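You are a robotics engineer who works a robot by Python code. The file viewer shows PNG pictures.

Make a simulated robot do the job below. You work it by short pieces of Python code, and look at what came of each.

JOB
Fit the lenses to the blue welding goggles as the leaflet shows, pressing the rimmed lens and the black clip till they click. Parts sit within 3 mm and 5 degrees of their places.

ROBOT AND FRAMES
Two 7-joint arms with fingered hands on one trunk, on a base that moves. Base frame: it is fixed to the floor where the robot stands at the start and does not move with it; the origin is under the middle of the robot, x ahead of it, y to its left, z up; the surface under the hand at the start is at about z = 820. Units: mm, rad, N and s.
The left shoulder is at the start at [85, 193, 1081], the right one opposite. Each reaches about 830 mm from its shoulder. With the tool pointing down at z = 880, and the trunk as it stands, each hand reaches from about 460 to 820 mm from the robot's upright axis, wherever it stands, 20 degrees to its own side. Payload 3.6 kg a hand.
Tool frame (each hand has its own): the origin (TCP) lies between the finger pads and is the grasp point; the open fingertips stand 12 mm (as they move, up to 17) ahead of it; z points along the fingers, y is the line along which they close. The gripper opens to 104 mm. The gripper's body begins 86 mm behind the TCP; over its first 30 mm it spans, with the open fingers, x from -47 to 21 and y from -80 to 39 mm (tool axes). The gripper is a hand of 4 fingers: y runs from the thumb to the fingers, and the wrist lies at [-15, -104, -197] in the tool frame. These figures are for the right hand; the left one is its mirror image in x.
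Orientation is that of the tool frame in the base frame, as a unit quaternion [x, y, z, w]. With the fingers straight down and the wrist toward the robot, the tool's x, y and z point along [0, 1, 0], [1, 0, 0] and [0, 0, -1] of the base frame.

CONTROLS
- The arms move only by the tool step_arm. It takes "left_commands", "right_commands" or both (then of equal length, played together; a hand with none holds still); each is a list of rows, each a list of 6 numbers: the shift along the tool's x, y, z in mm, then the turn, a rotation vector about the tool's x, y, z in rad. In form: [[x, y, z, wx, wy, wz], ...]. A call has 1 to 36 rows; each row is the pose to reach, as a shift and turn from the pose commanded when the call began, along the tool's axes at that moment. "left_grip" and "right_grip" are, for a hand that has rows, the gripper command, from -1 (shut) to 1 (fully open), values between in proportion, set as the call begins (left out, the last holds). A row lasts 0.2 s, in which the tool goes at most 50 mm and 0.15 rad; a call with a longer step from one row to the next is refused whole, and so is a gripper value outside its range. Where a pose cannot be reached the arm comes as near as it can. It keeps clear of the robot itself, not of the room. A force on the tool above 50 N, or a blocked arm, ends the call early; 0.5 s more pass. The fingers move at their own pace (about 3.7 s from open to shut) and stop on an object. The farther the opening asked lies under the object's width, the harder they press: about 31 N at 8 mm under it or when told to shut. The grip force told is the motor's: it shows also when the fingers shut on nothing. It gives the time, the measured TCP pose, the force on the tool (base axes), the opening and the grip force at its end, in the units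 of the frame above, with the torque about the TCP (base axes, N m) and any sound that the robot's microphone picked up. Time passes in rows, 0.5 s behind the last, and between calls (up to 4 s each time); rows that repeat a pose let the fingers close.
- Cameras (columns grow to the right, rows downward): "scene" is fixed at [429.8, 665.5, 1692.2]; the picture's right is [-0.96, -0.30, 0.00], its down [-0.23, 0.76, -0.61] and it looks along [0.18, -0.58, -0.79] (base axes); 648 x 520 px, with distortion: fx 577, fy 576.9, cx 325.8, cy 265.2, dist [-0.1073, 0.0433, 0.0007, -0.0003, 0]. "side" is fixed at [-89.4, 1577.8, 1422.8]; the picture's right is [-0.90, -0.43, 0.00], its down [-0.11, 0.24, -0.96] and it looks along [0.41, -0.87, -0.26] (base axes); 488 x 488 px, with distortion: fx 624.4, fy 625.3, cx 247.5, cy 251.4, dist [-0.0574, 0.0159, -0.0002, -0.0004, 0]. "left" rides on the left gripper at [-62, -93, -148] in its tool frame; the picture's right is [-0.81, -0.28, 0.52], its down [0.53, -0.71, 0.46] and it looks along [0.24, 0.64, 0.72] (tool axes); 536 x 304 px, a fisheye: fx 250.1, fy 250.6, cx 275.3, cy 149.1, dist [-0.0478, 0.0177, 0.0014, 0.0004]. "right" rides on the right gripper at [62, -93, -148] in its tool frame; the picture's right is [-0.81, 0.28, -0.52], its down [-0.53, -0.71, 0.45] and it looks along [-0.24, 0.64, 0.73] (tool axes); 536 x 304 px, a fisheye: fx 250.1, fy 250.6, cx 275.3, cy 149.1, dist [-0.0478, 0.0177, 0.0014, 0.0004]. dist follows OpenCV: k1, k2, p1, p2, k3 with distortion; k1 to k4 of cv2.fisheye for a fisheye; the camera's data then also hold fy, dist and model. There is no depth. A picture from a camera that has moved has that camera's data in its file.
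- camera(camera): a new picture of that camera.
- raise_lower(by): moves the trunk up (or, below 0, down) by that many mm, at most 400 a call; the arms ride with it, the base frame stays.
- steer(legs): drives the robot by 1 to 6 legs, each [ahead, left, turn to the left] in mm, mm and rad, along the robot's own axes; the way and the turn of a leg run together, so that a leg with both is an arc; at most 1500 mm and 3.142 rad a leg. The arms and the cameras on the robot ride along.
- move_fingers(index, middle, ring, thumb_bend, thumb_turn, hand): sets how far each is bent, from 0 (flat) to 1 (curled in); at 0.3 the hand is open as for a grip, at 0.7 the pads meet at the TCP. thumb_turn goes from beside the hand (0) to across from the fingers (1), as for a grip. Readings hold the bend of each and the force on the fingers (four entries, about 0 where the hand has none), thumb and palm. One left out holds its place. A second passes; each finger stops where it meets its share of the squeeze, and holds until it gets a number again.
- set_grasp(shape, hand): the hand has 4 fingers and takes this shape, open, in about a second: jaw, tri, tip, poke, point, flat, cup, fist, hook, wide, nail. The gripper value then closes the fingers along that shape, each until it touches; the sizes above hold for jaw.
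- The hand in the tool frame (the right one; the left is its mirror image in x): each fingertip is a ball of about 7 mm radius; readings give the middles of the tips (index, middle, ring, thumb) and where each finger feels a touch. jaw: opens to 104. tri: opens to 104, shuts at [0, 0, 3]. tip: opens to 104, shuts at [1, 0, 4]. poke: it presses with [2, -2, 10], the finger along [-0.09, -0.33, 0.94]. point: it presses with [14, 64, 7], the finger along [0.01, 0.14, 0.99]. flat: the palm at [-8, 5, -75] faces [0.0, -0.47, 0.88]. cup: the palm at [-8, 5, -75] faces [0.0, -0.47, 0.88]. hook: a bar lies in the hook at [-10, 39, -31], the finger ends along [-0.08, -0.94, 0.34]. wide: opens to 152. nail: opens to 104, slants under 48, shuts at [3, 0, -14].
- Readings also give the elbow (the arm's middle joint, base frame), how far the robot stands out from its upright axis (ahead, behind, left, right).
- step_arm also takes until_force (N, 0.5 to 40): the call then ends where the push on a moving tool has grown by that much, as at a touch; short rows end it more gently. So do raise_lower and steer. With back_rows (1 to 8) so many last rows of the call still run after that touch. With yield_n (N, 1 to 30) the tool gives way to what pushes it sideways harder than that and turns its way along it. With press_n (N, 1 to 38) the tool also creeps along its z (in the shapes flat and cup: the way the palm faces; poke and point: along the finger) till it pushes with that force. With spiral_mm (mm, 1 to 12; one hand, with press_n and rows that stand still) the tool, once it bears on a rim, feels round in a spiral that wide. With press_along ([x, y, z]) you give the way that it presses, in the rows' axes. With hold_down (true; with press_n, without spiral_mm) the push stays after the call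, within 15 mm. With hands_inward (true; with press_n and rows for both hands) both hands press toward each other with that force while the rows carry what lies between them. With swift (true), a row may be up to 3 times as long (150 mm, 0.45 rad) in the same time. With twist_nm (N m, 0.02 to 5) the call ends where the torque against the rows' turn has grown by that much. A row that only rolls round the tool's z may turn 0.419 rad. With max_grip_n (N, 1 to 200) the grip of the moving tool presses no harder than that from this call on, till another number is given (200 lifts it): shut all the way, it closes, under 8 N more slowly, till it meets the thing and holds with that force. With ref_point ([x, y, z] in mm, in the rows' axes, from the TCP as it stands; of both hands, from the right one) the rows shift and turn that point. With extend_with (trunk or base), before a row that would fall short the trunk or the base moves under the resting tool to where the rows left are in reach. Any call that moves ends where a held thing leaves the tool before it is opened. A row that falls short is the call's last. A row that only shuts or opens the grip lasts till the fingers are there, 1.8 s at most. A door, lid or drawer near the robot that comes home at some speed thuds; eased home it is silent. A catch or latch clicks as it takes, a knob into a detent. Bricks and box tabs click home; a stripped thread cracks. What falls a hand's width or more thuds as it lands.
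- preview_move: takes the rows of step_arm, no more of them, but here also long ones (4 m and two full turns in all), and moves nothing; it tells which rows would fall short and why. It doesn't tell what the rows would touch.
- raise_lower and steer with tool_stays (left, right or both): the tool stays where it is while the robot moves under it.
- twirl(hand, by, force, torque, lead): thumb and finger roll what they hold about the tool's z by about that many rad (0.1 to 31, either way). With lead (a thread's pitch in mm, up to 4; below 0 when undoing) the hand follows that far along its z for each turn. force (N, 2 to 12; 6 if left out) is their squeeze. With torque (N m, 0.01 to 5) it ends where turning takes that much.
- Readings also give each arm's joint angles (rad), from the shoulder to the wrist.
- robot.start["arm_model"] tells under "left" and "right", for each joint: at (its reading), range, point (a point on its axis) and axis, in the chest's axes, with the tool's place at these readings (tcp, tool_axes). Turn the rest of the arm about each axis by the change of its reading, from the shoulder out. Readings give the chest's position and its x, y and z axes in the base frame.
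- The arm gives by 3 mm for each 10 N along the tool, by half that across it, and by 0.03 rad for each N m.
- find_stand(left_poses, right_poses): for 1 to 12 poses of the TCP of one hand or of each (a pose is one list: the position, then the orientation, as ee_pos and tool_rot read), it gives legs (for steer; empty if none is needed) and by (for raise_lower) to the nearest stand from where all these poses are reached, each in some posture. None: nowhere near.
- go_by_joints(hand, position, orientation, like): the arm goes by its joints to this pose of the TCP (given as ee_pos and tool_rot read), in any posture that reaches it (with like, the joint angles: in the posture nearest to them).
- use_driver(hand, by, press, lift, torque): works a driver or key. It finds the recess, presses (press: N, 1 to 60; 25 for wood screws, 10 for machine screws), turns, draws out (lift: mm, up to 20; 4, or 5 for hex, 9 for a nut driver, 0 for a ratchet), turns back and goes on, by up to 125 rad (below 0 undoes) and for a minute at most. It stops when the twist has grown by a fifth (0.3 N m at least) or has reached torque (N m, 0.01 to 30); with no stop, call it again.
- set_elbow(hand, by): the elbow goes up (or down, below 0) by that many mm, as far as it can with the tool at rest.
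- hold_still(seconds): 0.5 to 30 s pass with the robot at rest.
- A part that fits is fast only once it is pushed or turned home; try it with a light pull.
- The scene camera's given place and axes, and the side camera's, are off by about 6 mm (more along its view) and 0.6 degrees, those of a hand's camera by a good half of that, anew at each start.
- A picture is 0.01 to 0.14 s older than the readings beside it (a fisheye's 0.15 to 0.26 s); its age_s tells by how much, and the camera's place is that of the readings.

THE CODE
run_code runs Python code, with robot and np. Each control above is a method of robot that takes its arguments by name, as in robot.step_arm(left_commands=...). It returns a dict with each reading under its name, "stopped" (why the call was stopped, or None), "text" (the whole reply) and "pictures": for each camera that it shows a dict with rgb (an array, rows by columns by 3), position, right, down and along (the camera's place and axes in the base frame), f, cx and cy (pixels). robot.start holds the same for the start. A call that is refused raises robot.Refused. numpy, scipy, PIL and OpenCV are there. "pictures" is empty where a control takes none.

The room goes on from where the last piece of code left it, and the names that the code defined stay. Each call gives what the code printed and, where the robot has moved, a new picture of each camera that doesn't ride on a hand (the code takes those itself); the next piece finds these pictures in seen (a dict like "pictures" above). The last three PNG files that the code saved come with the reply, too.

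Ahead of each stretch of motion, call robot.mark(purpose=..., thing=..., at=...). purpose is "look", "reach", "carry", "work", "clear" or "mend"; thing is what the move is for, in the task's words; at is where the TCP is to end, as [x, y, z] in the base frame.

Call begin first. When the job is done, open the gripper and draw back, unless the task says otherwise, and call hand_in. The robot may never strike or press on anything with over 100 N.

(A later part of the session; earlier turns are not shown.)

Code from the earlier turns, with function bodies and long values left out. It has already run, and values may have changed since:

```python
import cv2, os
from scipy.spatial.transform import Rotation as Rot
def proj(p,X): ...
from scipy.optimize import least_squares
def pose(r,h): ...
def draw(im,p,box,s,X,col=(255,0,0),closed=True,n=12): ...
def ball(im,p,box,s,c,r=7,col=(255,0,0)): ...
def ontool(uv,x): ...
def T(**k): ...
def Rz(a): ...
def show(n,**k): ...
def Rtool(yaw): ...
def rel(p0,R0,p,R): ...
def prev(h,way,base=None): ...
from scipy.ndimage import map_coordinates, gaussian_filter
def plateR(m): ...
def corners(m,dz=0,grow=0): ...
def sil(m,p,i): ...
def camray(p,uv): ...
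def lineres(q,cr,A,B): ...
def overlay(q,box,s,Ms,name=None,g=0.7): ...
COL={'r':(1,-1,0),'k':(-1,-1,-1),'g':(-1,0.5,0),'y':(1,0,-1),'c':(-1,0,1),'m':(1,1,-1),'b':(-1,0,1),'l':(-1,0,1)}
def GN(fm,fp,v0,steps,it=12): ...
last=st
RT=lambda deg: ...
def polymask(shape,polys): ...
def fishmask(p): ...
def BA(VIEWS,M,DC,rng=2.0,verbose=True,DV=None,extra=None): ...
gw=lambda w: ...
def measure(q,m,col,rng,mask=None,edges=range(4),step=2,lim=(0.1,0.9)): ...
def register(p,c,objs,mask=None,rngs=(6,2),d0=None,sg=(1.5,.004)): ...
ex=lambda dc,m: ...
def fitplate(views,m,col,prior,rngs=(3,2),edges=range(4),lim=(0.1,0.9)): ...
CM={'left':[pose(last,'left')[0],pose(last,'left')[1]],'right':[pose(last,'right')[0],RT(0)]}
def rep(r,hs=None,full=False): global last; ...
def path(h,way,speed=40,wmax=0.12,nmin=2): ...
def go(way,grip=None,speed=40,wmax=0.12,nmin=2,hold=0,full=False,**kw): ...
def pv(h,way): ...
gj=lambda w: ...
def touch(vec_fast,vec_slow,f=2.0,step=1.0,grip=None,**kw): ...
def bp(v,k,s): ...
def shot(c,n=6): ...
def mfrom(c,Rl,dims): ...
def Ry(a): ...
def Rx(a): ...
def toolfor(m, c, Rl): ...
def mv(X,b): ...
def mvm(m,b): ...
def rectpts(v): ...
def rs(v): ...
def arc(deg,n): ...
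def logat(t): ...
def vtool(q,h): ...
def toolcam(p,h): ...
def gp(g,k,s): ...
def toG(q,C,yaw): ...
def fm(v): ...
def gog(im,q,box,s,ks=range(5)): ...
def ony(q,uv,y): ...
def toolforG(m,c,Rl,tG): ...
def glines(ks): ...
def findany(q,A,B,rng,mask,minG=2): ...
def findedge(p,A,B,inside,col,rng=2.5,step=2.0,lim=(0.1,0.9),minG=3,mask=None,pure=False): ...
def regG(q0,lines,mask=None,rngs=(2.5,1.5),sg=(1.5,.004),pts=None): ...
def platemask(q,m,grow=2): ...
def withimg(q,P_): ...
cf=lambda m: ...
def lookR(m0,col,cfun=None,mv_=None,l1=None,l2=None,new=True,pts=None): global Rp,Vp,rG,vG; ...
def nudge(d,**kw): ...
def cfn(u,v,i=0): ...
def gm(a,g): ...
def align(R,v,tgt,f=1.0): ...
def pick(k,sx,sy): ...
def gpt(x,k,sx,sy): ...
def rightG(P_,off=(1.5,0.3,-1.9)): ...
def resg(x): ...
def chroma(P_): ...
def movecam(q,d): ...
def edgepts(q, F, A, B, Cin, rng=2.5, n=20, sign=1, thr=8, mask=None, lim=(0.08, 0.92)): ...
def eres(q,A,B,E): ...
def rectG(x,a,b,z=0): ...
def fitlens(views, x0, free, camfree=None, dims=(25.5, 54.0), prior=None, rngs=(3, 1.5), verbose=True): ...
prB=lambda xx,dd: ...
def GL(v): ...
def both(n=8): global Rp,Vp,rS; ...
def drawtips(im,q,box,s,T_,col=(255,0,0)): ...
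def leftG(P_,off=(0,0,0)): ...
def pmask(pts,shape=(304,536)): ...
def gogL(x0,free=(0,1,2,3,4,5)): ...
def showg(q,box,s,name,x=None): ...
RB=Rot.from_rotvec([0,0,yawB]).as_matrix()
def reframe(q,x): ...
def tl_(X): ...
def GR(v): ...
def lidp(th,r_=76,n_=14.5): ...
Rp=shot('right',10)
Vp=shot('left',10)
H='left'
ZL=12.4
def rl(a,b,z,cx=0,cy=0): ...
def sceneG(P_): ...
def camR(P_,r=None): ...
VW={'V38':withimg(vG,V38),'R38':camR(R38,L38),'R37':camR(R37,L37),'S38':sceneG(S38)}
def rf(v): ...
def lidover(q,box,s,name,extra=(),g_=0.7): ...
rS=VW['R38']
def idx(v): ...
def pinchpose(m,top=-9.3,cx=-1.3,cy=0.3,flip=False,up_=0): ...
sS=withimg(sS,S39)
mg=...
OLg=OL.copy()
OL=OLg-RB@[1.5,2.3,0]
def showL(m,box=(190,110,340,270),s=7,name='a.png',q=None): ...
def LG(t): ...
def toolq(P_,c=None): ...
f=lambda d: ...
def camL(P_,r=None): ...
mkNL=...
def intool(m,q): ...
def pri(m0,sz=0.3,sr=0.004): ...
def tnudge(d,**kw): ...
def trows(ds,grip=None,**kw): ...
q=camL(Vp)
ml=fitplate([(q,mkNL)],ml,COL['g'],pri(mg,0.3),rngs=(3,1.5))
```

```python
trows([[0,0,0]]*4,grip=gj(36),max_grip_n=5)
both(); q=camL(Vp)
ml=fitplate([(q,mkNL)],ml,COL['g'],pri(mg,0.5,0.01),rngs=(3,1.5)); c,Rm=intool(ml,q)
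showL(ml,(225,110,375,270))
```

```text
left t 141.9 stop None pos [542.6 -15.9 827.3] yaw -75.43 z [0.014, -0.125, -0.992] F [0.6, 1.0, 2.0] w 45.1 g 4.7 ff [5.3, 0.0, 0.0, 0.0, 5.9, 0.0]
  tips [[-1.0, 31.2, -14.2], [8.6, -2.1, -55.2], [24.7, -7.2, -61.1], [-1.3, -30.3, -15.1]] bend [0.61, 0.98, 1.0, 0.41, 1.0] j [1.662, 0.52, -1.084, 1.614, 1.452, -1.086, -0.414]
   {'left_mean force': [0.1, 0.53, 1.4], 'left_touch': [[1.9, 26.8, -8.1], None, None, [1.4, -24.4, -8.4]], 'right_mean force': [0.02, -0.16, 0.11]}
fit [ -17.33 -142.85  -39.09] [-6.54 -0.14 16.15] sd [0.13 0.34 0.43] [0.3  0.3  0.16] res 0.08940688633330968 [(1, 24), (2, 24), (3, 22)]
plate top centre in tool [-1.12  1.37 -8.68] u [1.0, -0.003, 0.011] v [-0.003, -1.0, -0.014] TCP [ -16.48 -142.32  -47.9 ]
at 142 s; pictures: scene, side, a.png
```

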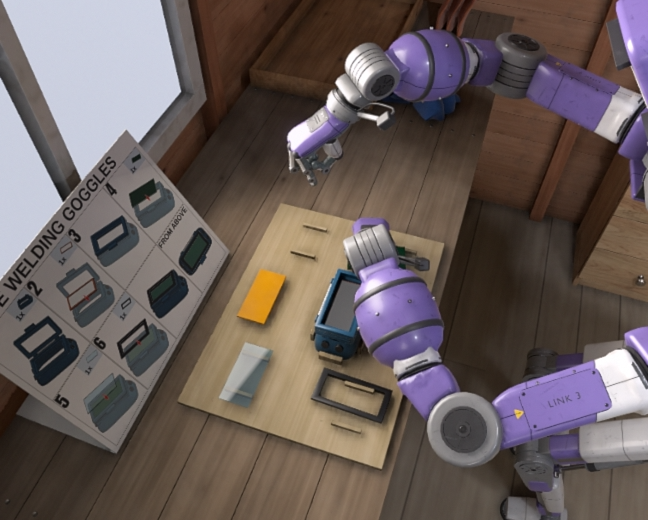

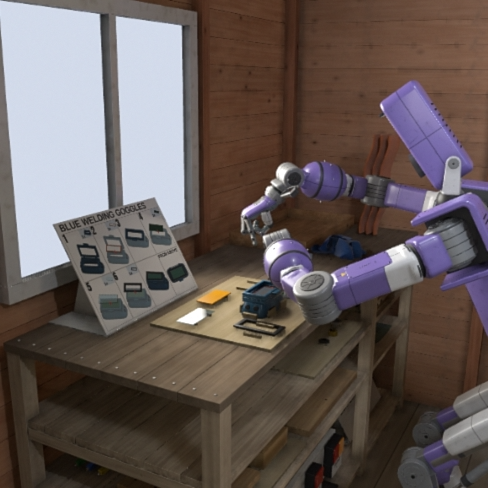

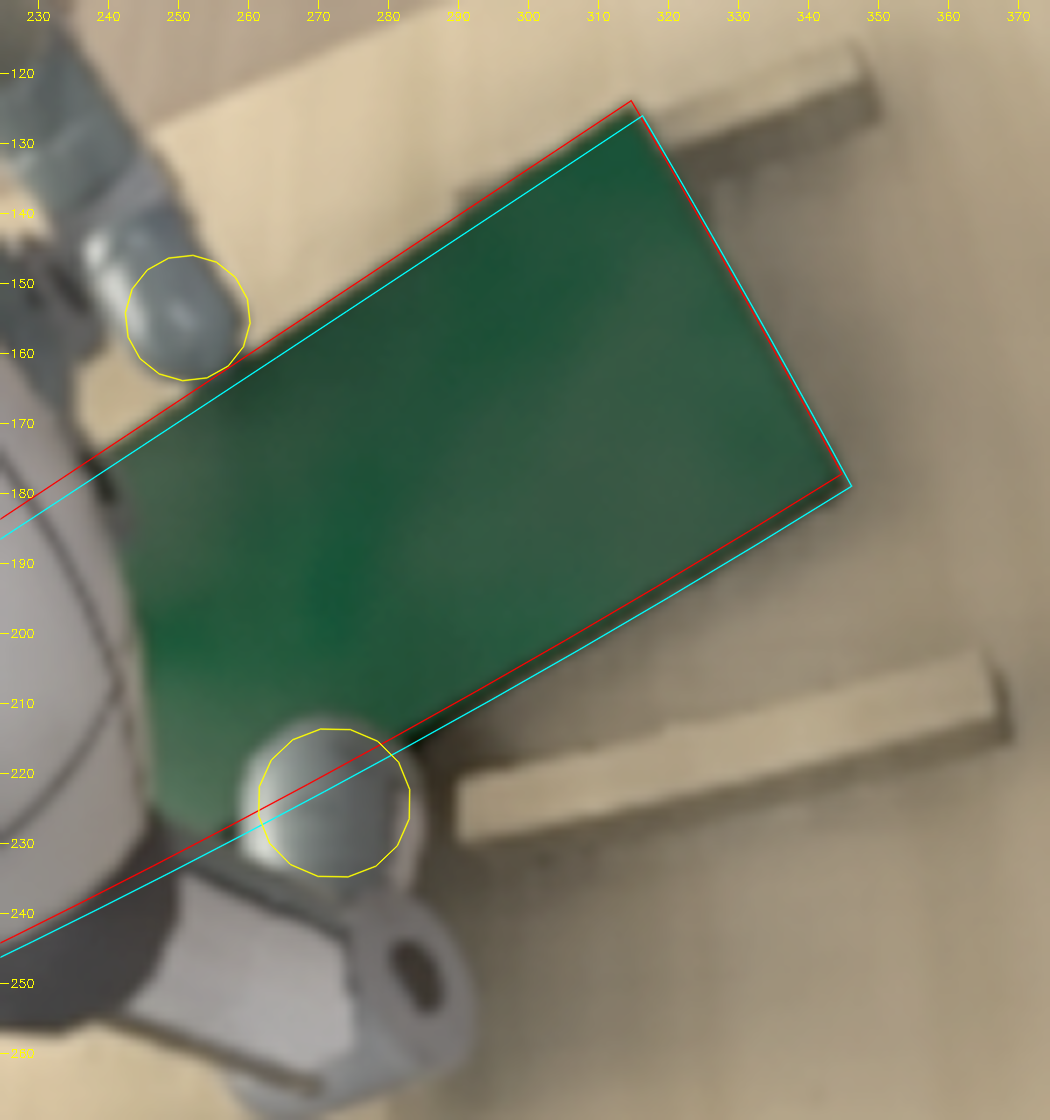

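```python
robot.mark(purpose="carry",thing="green lens",at=(OLg+[0,0,8]).round(1).tolist())
V41=Vp
trows([[0,0,-1],[0,0,-2.5],[0,0.3,-4.5],[0,0.7,-7],[0,1.2,-10],[0,1.6,-13],[0,1.6,-13]])
def heldfit(c,Rm,col,dims,sz=3,sr=0.03,rngs=(5,3,1.5),mask=None):
    q=camL(Vp); pa,Ra=pose(last,'left'); RG=RB.T@Ra@Rm
    yaw=np.arctan2(RG[1,0],RG[0,0]); rv=Rot.from_matrix(RG@Rot.from_rotvec([0,0,-yaw]).as_matrix()).as_rotvec()
    m0=np.r_[(pa+Ra@c-OL)@RB,rv[0],rv[1],yaw,dims]
    m_=fitplate([(q,mkNL if mask is None else mask)],m0,col,pri(m0,sz,sr),rngs=rngs); c,Rm=intool(m_,q); return m_,c,Rm
both(); ml,c,Rm=heldfit(c,Rm,COL['g'],mg[6:])
showL(ml,(225,110,375,270))
```

```text
left t 143.6 stop None pos [543.1 -16.8 839.2] yaw -75.43 z [0.014, -0.125, -0.992] F [-0.6, -0.2, -0.2] w 45.1 g 4.8 ff [5.0, 0.0, 0.1, 0.0, 4.9, 0.1]
  tips [[-1.0, 31.2, -14.2], [9.4, -2.7, -57.0], [24.5, -5.6, -64.4], [-1.3, -30.3, -15.1]] bend [0.61, 0.99, 1.0, 0.41, 1.0] j [1.682, 0.52, -1.073, 1.627, 1.459, -1.107, -0.394]
   {'left_touch': [[3.2, 26.6, -7.8], None, None, [1.5, -24.3, -7.4]]}
fit [ -17.6  -142.71  -26.63] [-2.98 -8.47 17.25] sd [0.46 1.28 1.77] [1.15 0.61 0.2 ] res 0.09509194520881134 [(1, 26), (2, 23), (3, 23)]
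plate top centre in tool [-1.61  0.24 -9.38] u [0.989, -0.01, -0.145] v [-0.014, -0.999, -0.031] TCP [ -15.96 -143.2   -36.  ]
at 144 s; pictures: scene, side, a.png
```

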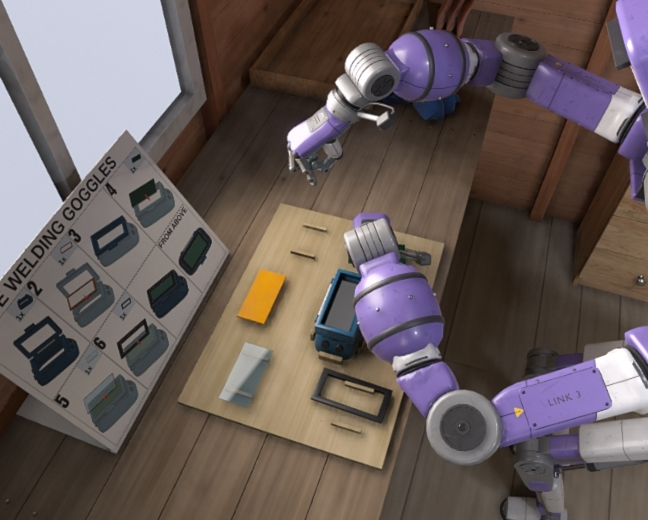

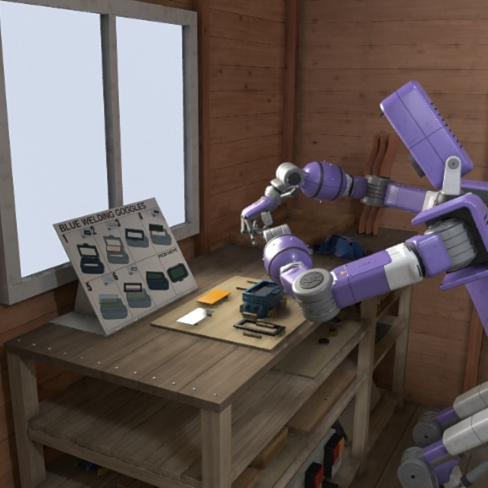

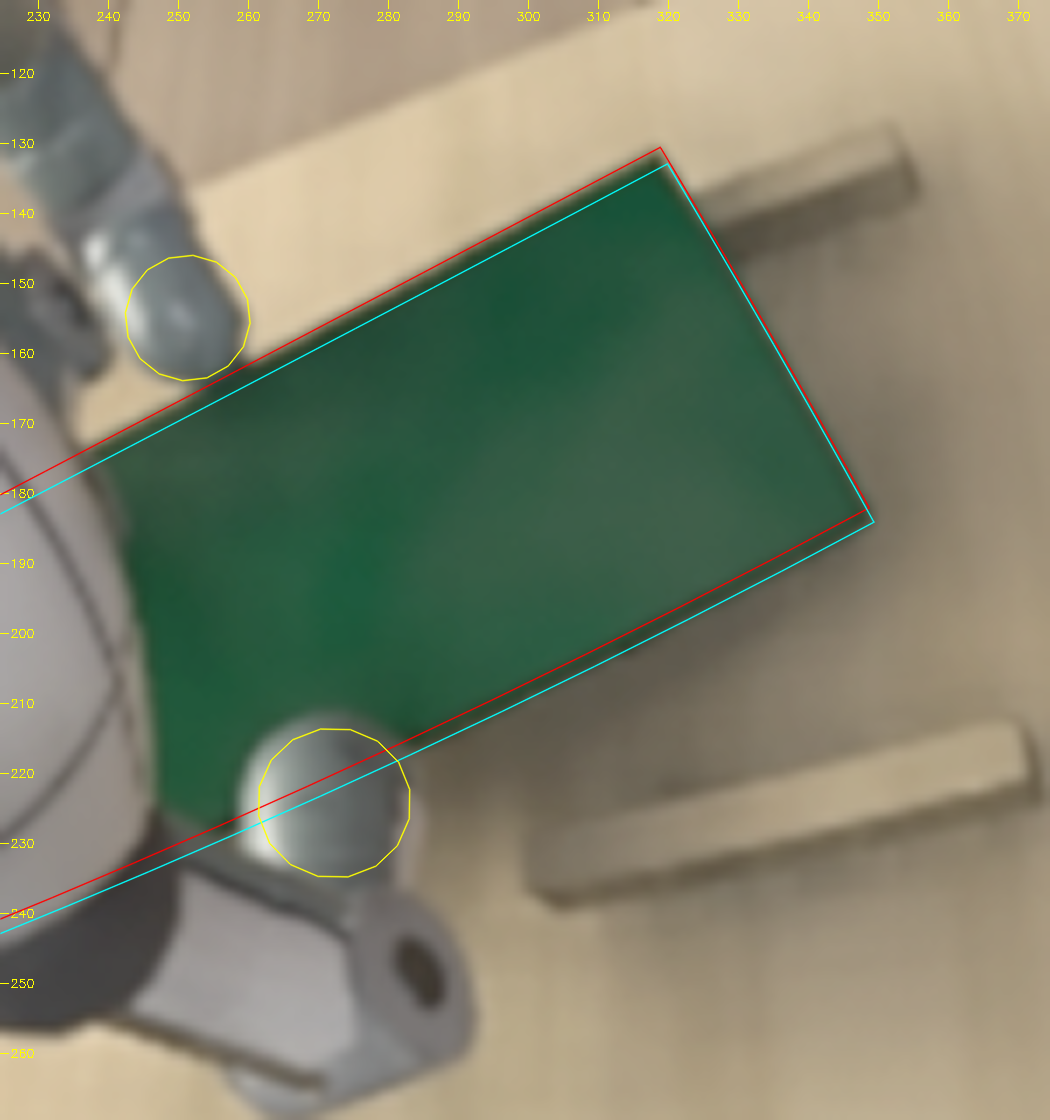

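```python
V42=Vp
def toolL(c,Rm,posG,yawG,rx=0,ry=0):
    # tool pose that puts the held plate (top centre c, axes Rm in the tool) level at posG with its u axis at yawG
    Rp_=RB@Rot.from_rotvec([rx,ry,0]).as_matrix()@Rot.from_rotvec([0,0,np.radians(yawG)]).as_matrix()
    R=Rp_@Rm.T; return GL(posG)-R@c,R
go([toolL(c,Rm,[-17,-143,-14],18)],speed=4,wmax=0.04,hold=2)
both(); ml,c,Rm=heldfit(c,Rm,COL['g'],mg[6:],sz=0.7)
showL(ml,(225,110,375,270))
wayC=[toolL(c,Rm,[-17,-140,25],25),toolL(c,Rm,[-12,-100,42],50),toolL(c,Rm,[-3,-25,38],84),toolL(c,Rm,[0,0,22],90)]
pv('left',wayC); print(wayC[-1])
```

```text
left t 145.5 stop None pos [543.7 -16.5 853.4] yaw -73.85 z [-0.129, -0.07, -0.989] F [0.8, -1.0, -0.7] w 44.8 g 5.5 ff [4.6, 0.1, 0.0, 0.0, 4.6, 0.0]
  tips [[-1.0, 31.2, -14.2], [9.4, -2.7, -57.0], [24.5, -5.6, -64.4], [-1.9, -29.0, -14.6]] bend [0.61, 0.99, 1.0, 0.41, 1.0] j [1.756, 0.45, -1.079, 1.496, 1.545, -1.246, -0.353]
   {'left_mean force': [0.32, 0.03, -0.24], 'left_touch': [[2.7, 27.3, -7.5], None, None, [1.7, -23.7, -6.7]], 'right_mean force': [0.0, -0.24, -0.08]}
fit [ -15.59 -143.01  -12.31] [ 0.83 -0.73 17.7 ] sd [0.09 0.42 0.67] [0.41 0.39 0.18] res 0.01373489701690405 [(1, 25), (2, 23), (3, 24)]
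plate top centre in tool [-1.61  0.35 -9.35] u [0.987, 0.0, -0.16] v [-0.006, -0.999, -0.042] TCP [ -15.36 -142.89  -21.8 ]
every row is in reach
left fingertips at the last pose, as now bent (base frame): [[594.0, 126.0, 904.0], [560.0, 144.0, 943.0], [557.0, 161.0, 947.0], [534.0, 128.0, 902.0]]
(array([562.95, 126.02, 887.7 ]), array([[ 0.03,  1.  ,  0.04],
       [ 0.99, -0.03, -0.16],
       [-0.16,  0.04, -0.99]]))
at 146 s; pictures: scene, side, a.png
```

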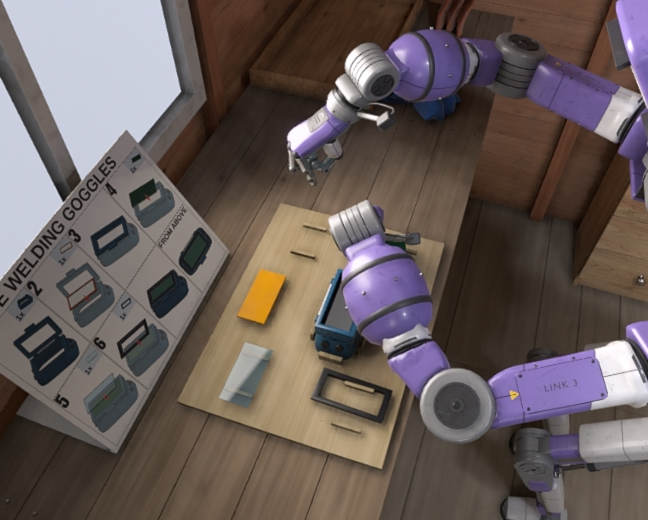

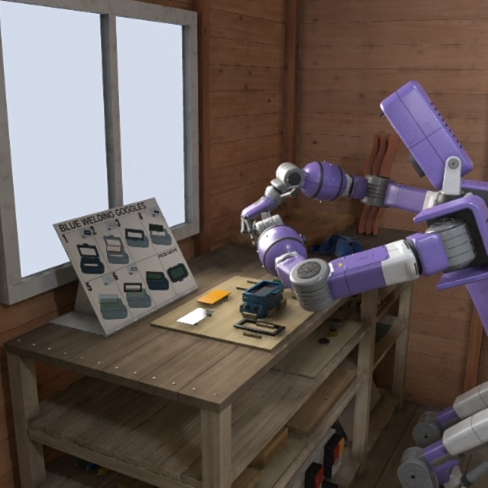

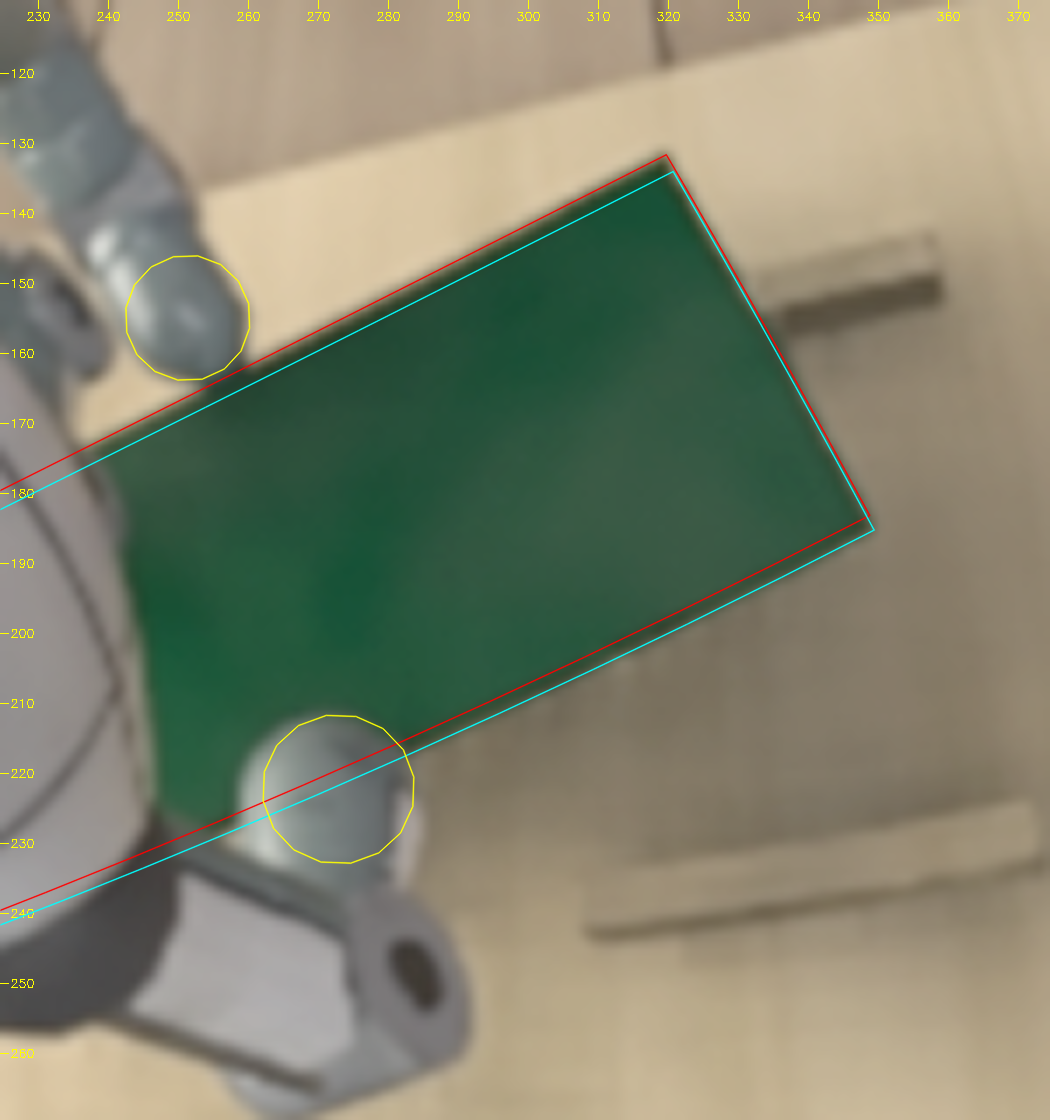

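```python
V43=Vp
OL=OLg.copy()
wayC=[toolL(c,Rm,[-18,-142,22],25),toolL(c,Rm,[-13,-100,42],50),toolL(c,Rm,[-3,-25,38],84),toolL(c,Rm,[0,0,24],90)]
go(wayC,speed=13,wmax=0.08,hold=2)
both(); ml,c,Rm=heldfit(c,Rm,COL['g'],mg[6:],sz=0.7)
q=camL(Vp)
lidover(q,(225,110,375,270),7,'a.png',[(corners(ml),(255,0,0))])
lidover(rS,(20,20,150,175),7,'b.png',[(corners(ml),(255,0,0))])
```

```text
left t 150.1 stop None pos [565.2 126.2 889.8] yaw -1.50 z [0.04, -0.161, -0.986] F [0.2, -0.9, 0.1] w 44.8 g 5.1 ff [4.6, 0.0, 0.0, 0.0, 4.6, 0.0]
  tips [[-1.0, 31.2, -14.2], [9.4, -2.7, -57.0], [24.5, -5.6, -64.4], [-1.9, -29.0, -14.6]] bend [0.61, 0.99, 1.0, 0.41, 1.0] j [1.74, 0.841, -1.063, 2.018, 0.874, -1.375, 1.082]
   {'left_mean force': [0.16, 0.02, -0.44], 'left_touch': [[3.4, 26.8, -8.2], None, None, [1.7, -23.9, -6.3]], 'right_mean force': [0.44, -0.13, 0.12]}
fit [ 0.81 -1.96 24.13] [-0.39 -0.42 89.58] sd [0.44 0.08 0.67] [0.35 0.47 0.18] res 0.008221466152467298 [(1, 25), (2, 23), (3, 23)]
plate top centre in tool [-1.52  0.45 -9.4 ] u [0.988, 0.008, -0.153] v [0.002, -0.999, -0.038] TCP [ 0.79 -1.96 14.6 ]
at 150 s; pictures: scene, side, a.png, b.png
```

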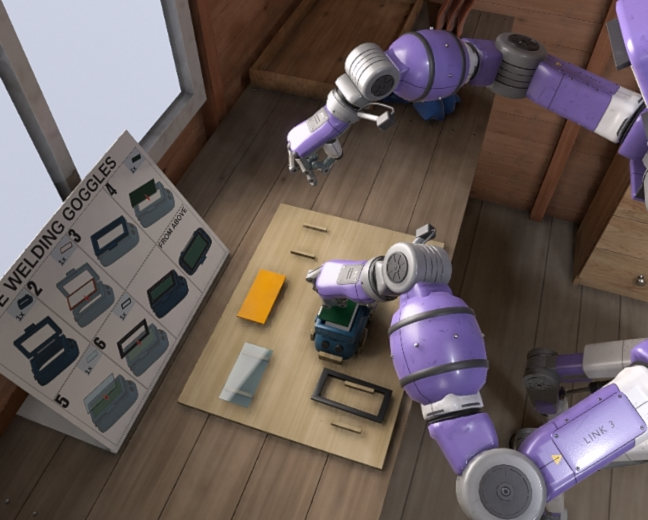

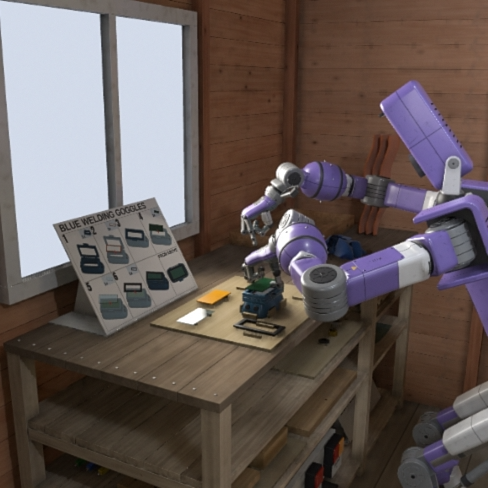

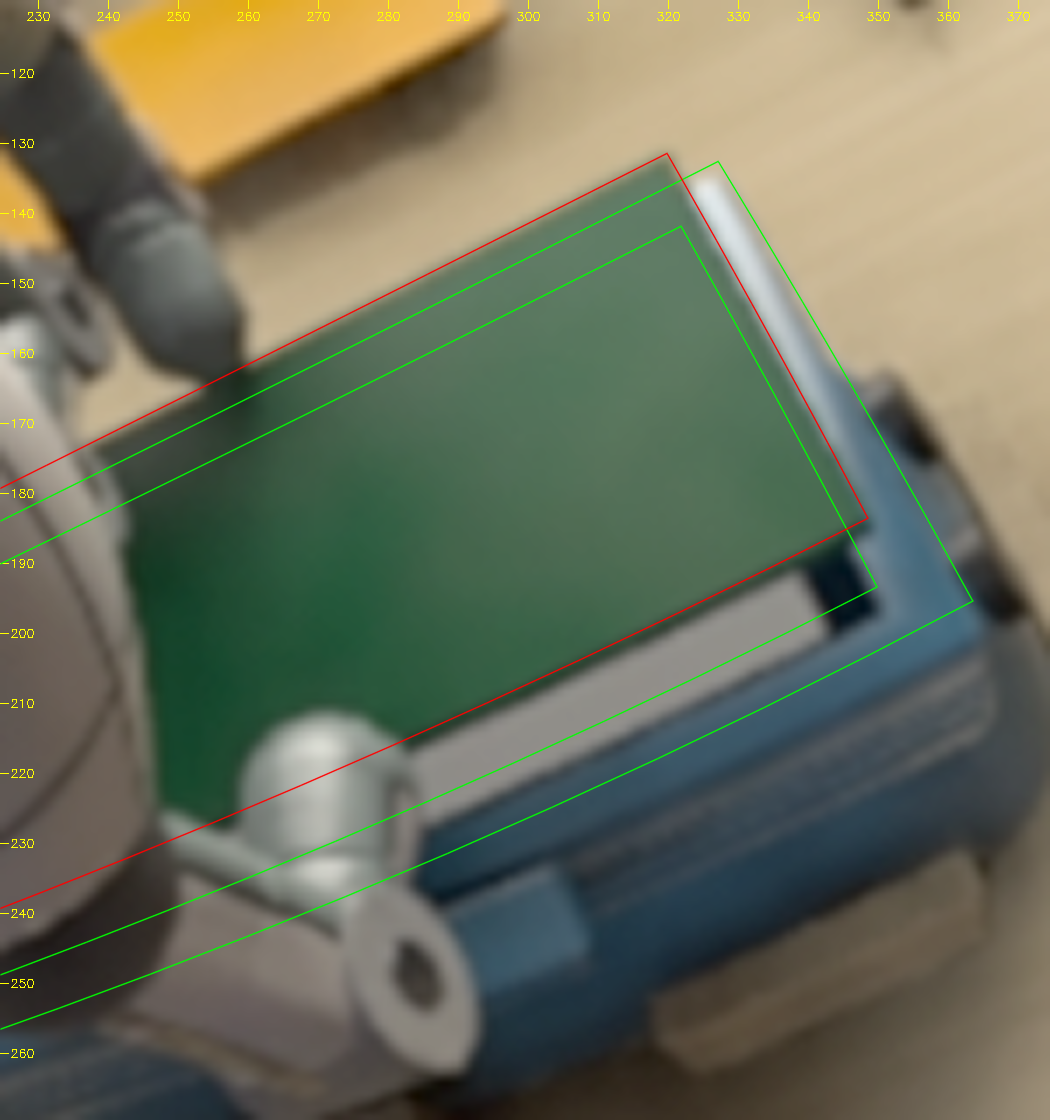

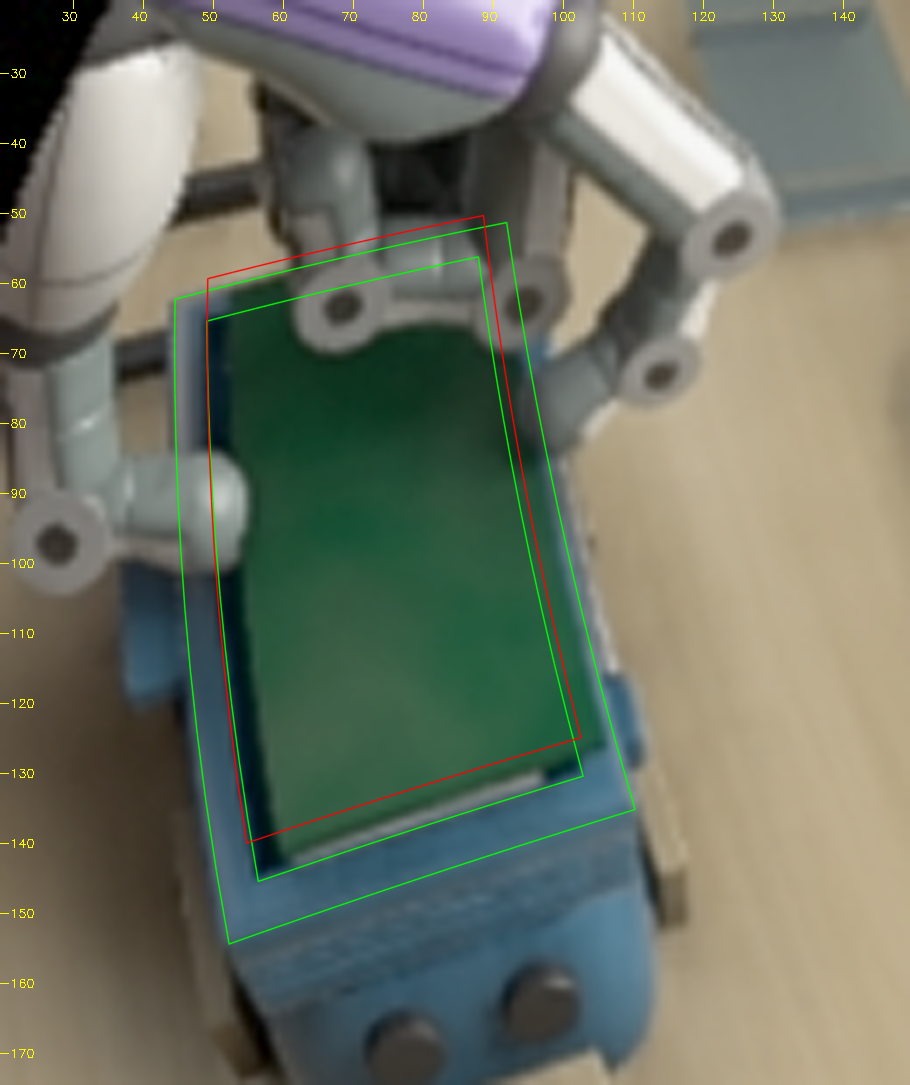

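```python
LID=rl(32.2,62.1,ZL)+rl(25.9,54.4,ZL)
mkRS=pmask([(0,0),(135,0),(135,60),(118,80),(100,90),(88,88),(88,72),(60,73),(59,40),(50,40),(46,70),(42,82),(57,82),(58,103),(36,104),(20,108),(0,108)])
mkSS=pmask([(300,255),(400,245),(400,306),(352,306),(346,310),(322,310),(300,290)])
dL=np.array([4.0,-1.0,0,0,0,0])
def lookL(m0,col,new=True,sz=5,sr=0.05,mL=None,mR=None,mS=None,first=False,edges=None,fit=True):
    global rS,sS,qL,dL,Sp
    mL=mkNL if mL is None else mL; mR=mkRS if mR is None else mR; mS=mkSS if mS is None else mS
    if new: both(); Sp=shot('scene',8); sS=withimg(sS,Sp)
    q0=camL(Vp); qL=movecam(q0,dL); mm=m0.copy()
    for it in range(2):
        qL=regG(qL,LID,mL|platemask(qL,mm,2),rngs=(2.5,1.5) if it==0 else (1.5,),sg=(1.5,0.003))
        rS=regG(rS,LID,mR|platemask(rS,mm,2),rngs=(1.5,),sg=(0.5,0.001))
        if fit: mm=fitplate([(qL,mL),(rS,mR),(sS,mS)],mm,col,pri(m0,sz,sr),rngs=(3,1.5) if it==0 else (1.5,))
    dL[:3]=qL['position']-q0['position']; print('dL',dL[:3]); print(corners(mm).round(1).tolist())
    ex=[(corners(mm),(255,0,0))]
    lidover(qL,(225,110,385,270),7,'a.png',ex); lidover(rS,(20,30,140,165),8,'b.png',ex); lidover(sS,(300,280,380,350),13,'c.png',ex)
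    return mm
q=camL(Vp)
s=least_squares(lambda d:np.r_[np.concatenate([proj(movecam(q,np.r_[d,0,0,0]),np.array(X_))[0]-u for X_,u in [((32.2,-62.1,ZL),(325.8,134.3)),((-25.9,-54.4,ZL),(350.7,197.3)),((-32.2,-62.1,ZL),(365,200.5))]])/0.5,d/3],np.zeros(3)); dL[:3]=s.x; print(dL)
m0=ml.copy(); m0[:3]+=dL[:3]
mh=lookL(m0,COL['g'])
```

```text
[ 5.29 -1.38 -4.34  0.    0.    0.  ]
regG [ 0.09 -0.   -0.12] [0.01 0.01 0.01] 1.1206823593436477 53
regG [ 0.13  0.4  -0.15] [-0.   -0.01  0.01] 0.3842209752470904 51
regG [0.38 0.21 0.06] [0.01 0.02 0.02] 0.29227407912416936 46
Traceback (most recent call last):
  File "code128", line 13, in lookL
    if fit: mm=fitplate([(qL,mL),(rS,mR),(sS,mS)],mm,col,pri(m0,sz,sr),rngs=(3,1.5) if it==0 else (1.5,))
               ~~~~~~~~^^^^^^^^^^^^^^^^^^^^^^^^^^^^^^^^^^^^^^^^^^^^^^^^^^^^^^^^^^^^^^^^^^^^^^^^^^^^^^^^^^
  File "code23", line 13, in fitplate
    ms=[(q,i,cr) for q,mask in views for i,cr in measure(q,m,col,rng,mask,edges,lim=lim)]
                                                 ~~~~~~~^^^^^^^^^^^^^^^^^^^^^^^^^^^^^^^^
  File "code21", line 5, in measure
    A,B=sil(m,q,i); uv=findedge(q,A,B,m[:3]+[0,0,(A[2]+B[2])/2-m[2]],col,rng=rng,step=step,mask=mask,lim=lim)
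                       ~~~~~~~~^^^^^^^^^^^^^^^^^^^^^^^^^^^^^^^^^^^^^^^^^^^^^^^^^^^^^^^^^^^^^^^^^^^^^^^^^^^^^^
  File "code58", line 26, in findedge
    if mask is not None and mask[int(u[1]),int(u[0])]: continue
                            ~~~~^^^^^^^^^^^^^^^^^^^^^
IndexError: index 319 is out of bounds for axis 0 with size 304
at 150 s; pictures: none, as the robot has not moved
```

```python
mkSS=pmask([(300,255),(400,245),(400,306),(352,306),(346,310),(322,310),(300,290)],(520,648))
mh=lookL(m0,COL['g'],new=False)
```

```text
regG [ 0.09 -0.   -0.12] [0.01 0.01 0.01] 1.1206823593436477 53
regG [ 0.13  0.4  -0.15] [-0.   -0.01  0.01] 0.3842209752470904 51
regG [0.16 0.1  0.02] [0.   0.01 0.01] 0.17458441670406974 46
fit [ 4.71 -2.66 22.23] [-0.2   1.18 89.41] sd [0.09 0.04 0.15] [0.16 0.13 0.11] res 0.09568572443828813 [(1, 25), (2, 23), (3, 23), (2, 19), (3, 13), (0, 11), (1, 7)]
regG [ 0.07  0.11 -0.15] [-0. -0.  0.] 0.21591248983183067 53
regG [ 0.04 -0.06 -0.06] [-0.  0. -0.] 0.25655356232091536 54
fit [ 4.92 -2.56 21.76] [-0.33  1.02 89.42] sd [0.09 0.04 0.12] [0.14 0.12 0.11] res 0.08988608277851123 [(1, 25), (2, 23), (3, 23), (0, 3), (2, 19), (3, 12), (0, 11), (1, 7)]
dL [ 5.48 -0.86 -4.65]
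[[31.0, 51.2, 21.0], [-20.0, 51.7, 21.9], [-21.1, -56.3, 22.5], [29.9, -56.8, 21.6]]
at 150 s; pictures: a.png, b.png, c.png
```

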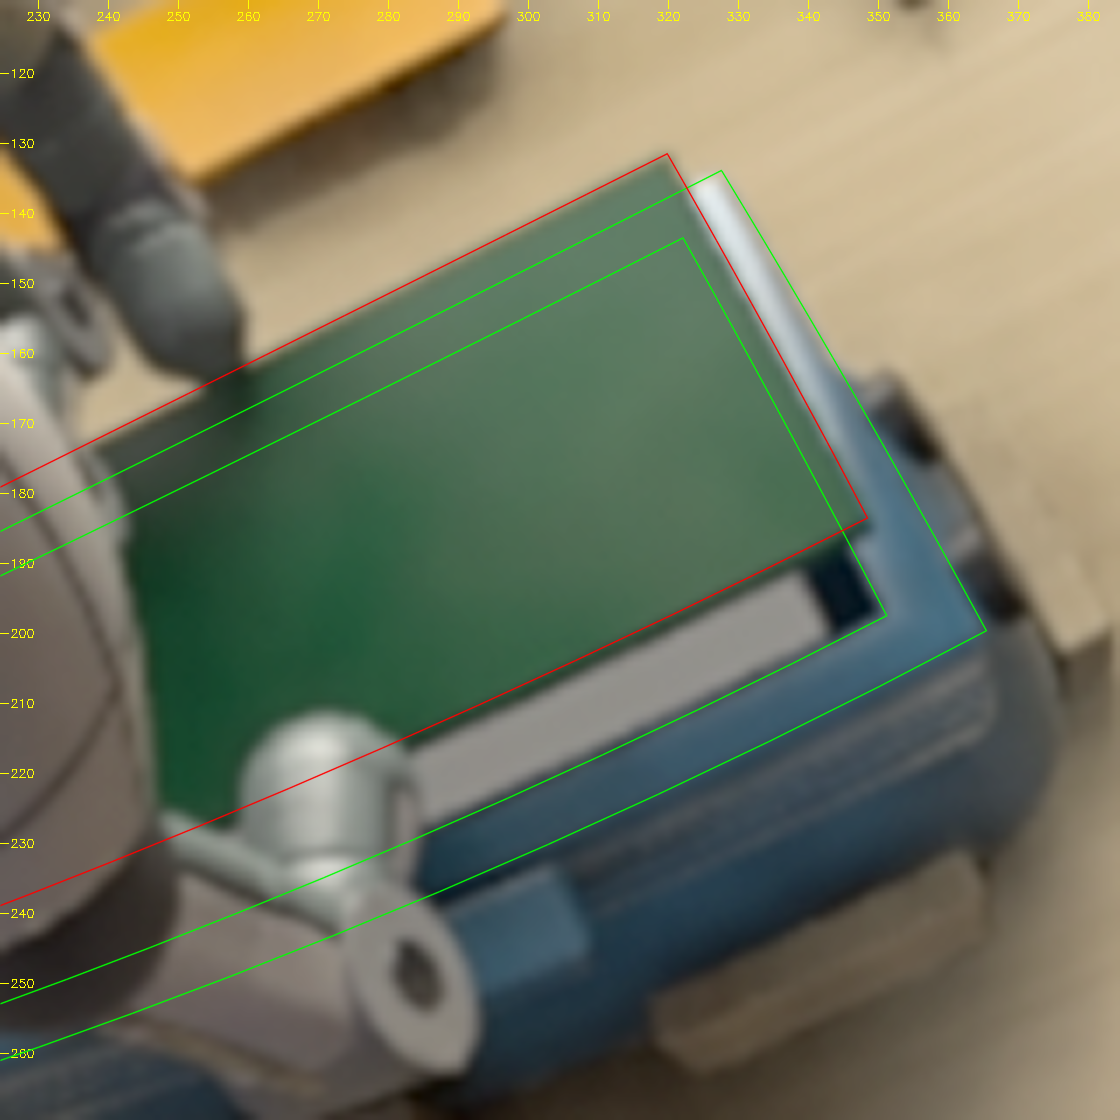

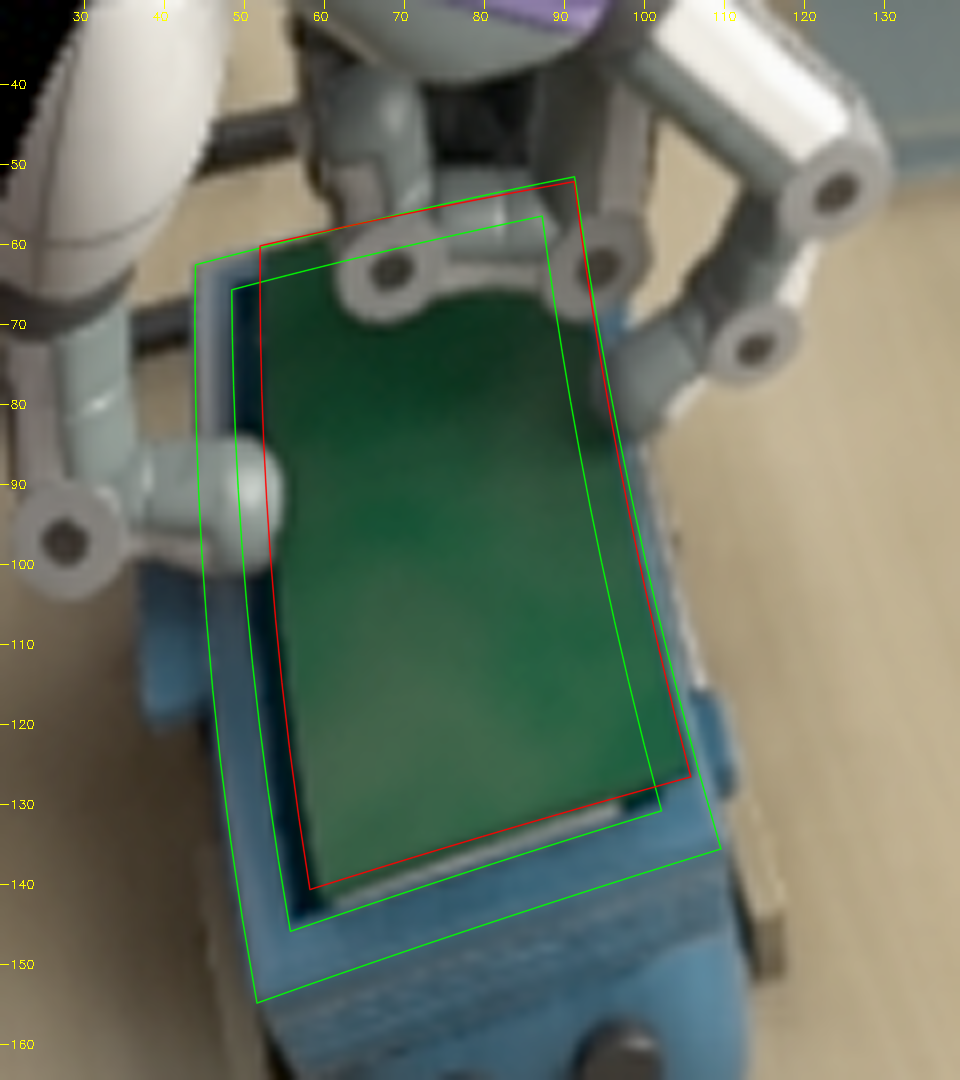

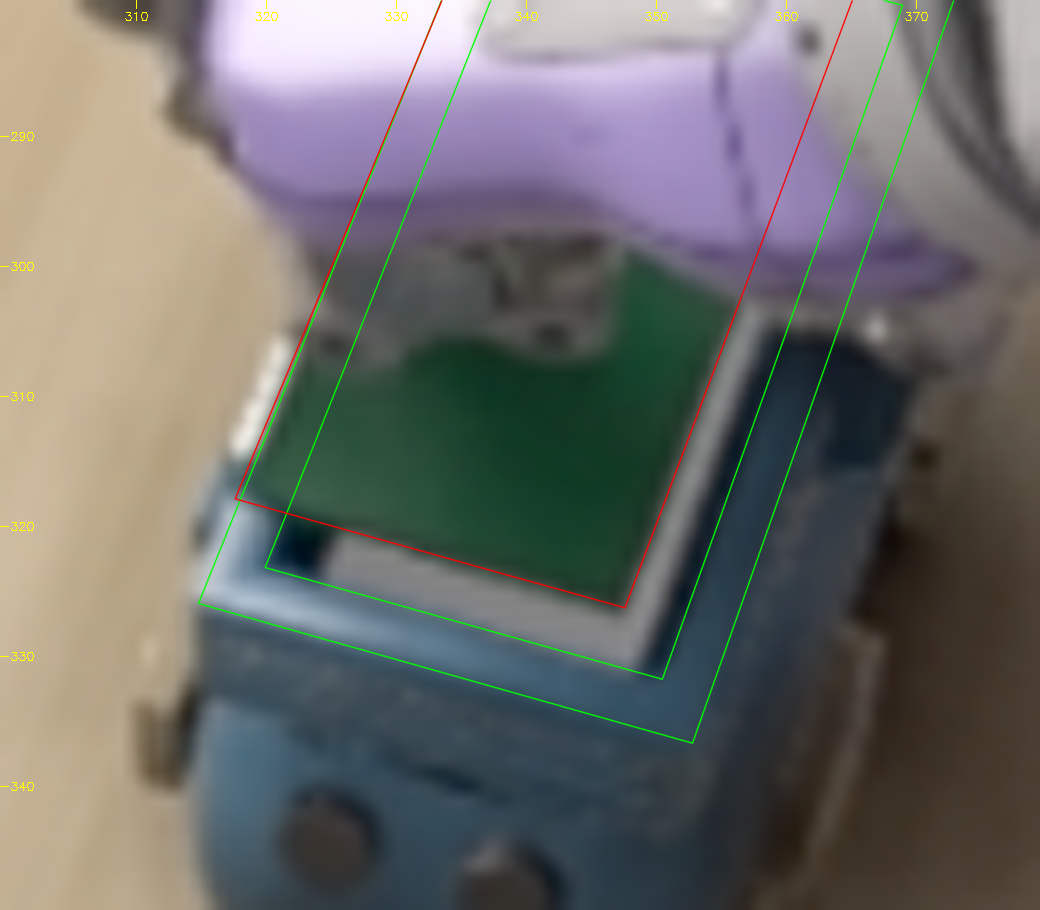

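```python
def shift2d(ref,cur,box):
    x0,y0,x1,y1=box; f=lambda P_:cv2.GaussianBlur(np.log(P_['rgbf'].astype(np.float32)+8),(0,0),0.7)-cv2.GaussianBlur(np.log(P_['rgbf'].astype(np.float32)+8),(0,0),3)
    A,B=f(ref),f(cur); yy,xx=np.mgrid[y0:y1,x0:x1]
    def r_(v): return np.concatenate([(map_coordinates(B[...,k],[yy+v[1],xx+v[0]],order=3)*v[2]-A[y0:y1,x0:x1,k]).ravel() for k in (0,2)])
    return least_squares(r_,[0.01,0.01,1.],loss='soft_l1',f_scale=0.03,diff_step=None).x[:2]
def staticview(ref,P_,box):
    d=shift2d(ref,P_,box); q=withimg(ref,P_); q['cx']=ref['cx']+d[0]; q['cy']=ref['cy']+d[1]; print('static shift',d); return q
rS0=VW['R38']
def lookL(m0,col,new=True,sz=5,sr=0.05,mL=None,mR=None,mS=None,fit=True):
    global rS,sS,qL,dL,Sp
    mL=mkNL if mL is None else mL; mR=mkRS if mR is None else mR; mS=mkSS if mS is None else mS
    if new: both(); Sp=shot('scene',8); sS=withimg(sS,Sp)
    rS=staticview(rS0,Rp,(62,150,120,195))
    q0=camL(Vp); qL=movecam(q0,dL); mm=m0.copy()
    for it in range(2):
        qL=regG(qL,LID,mL|platemask(qL,mm,2),rngs=(2.5,1.5) if it==0 else (1.5,),sg=(1.5,0.005))
        if fit: mm=fitplate([(qL,mL),(rS,mR),(sS,mS)],mm,col,pri(m0,sz,sr),rngs=(3,1.5) if it==0 else (1.5,))
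    print('dL',qL['position']-q0['position']); print(corners(mm).round(1).tolist())
    ex=[(corners(mm),(255,0,0))]
    lidover(qL,(225,110,385,270),7,'a.png',ex); lidover(rS,(20,30,140,165),8,'b.png',ex); lidover(sS,(300,280,380,350),13,'c.png',ex)
    return mm
def gmove(d,yaw=0,rx=0,ry=0,about=None,**kw):
    p0,R0=CM[H]; Rr_=RB@Rot.from_rotvec(np.radians([rx,ry,yaw])).as_matrix()@RB.T
    a=R0@(np.array([-1.5,0,-8.]) if about is None else about)
    kw.setdefault('speed',3); kw.setdefault('hold',2)
    return go([(p0+RB@np.array(d,float)+a-Rr_@a,Rr_@R0)],**kw)
dL=np.array([4.3,-1.5,-2.7,0,0,0])
mh=lookL(mh,COL['g'],new=False)
d=np.r_[-mh[:2],17.3-mh[2]]; print('move',d)
gmove(d,yaw=0.35,ry=-0.5); m0=mh.copy(); m0[:3]+=d
mh=lookL(m0,COL['g'])
```

```text
static shift [-0.34 -0.14]
regG [ 0.27 -0.26  0.  ] [0.04 0.03 0.01] 1.1733851258581771 52
regG [ 0.27 -0.43  0.02] [ 0.04  0.04 -0.01] 0.4805602889770027 46
fit [ 4.97 -3.87 22.07] [-1.44  0.21 89.12] sd [0.07 0.04 0.12] [0.16 0.12 0.1 ] res 0.09859025486193798 [(1, 25), (2, 23), (3, 24), (2, 19), (3, 12), (0, 11), (1, 8)]
regG [ 0.06 -0.27 -0.08] [ 0.01  0.03 -0.01] 0.37434186855432383 44
fit [ 4.99 -4.19 21.97] [-1.86  0.34 88.94] sd [0.08 0.04 0.13] [0.17 0.13 0.11] res 0.11375948102226653 [(1, 25), (2, 23), (3, 23), (2, 19), (3, 12), (0, 11), (1, 8)]
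dL [ 4.63 -2.2  -2.76]
[[31.5, 49.3, 20.1], [-19.5, 50.2, 20.3], [-21.5, -57.7, 23.9], [29.5, -58.6, 23.6]]
move [-4.99  4.19 -4.67]
left t 151.6 stop None pos [560.5 133.7 885.9] yaw -0.99 z [0.046, -0.158, -0.986] F [0.9, -0.5, -0.2] w 44.8 g 5.1 ff [4.6, 0.0, 0.0, 0.0, 4.5, 0.0]
  tips [[-1.0, 31.2, -14.2], [9.4, -2.7, -57.0], [24.5, -5.6, -64.4], [-1.9, -29.0, -14.6]] bend [0.61, 0.99, 1.0, 0.41, 1.0] j [1.719, 0.866, -1.061, 2.049, 0.853, -1.368, 1.098]
   {'left_mean force': [0.07, 0.15, -0.2], 'left_touch': [[2.9, 26.6, -8.7], None, None, [1.7, -23.7, -6.9]], 'right_mean force': [-0.04, -0.03, 0.08]}
static shift [-0.3  -0.07]
regG [-0.51 -0.65 -0.29] [-0.04  0.08 -0.05] 0.3604099819838893 62
regG [ 0.58 -0.81 -1.64] [-0.13  0.17 -0.  ] 0.23174518992763052 63
fit [-0.62 -0.15 16.33] [ 0.1  -0.83 90.43] sd [0.06 0.04 0.12] [0.23 0.13 0.1 ] res 0.11721545958636478 [(1, 27), (2, 24), (3, 26), (1, 20), (3, 13), (0, 12), (1, 10)]
regG [ 0.54 -0.09 -0.54] [-0.03  0.03  0.01] 0.10377897010023195 57
fit [-0.59 -0.21 16.35] [ 0.19 -0.4  90.44] sd [0.06 0.05 0.13] [0.25 0.13 0.1 ] res 0.12293569628871402 [(1, 27), (2, 24), (3, 24), (1, 21), (3, 13), (0, 9), (1, 9)]
dL [ 5.42 -2.39 -4.89]
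[[24.5, 54.0, 16.7], [-26.5, 53.6, 16.3], [-25.7, -54.4, 16.0], [25.3, -54.0, 16.4]]
at 152 s; pictures: scene, side, a.png, b.png, c.png
```

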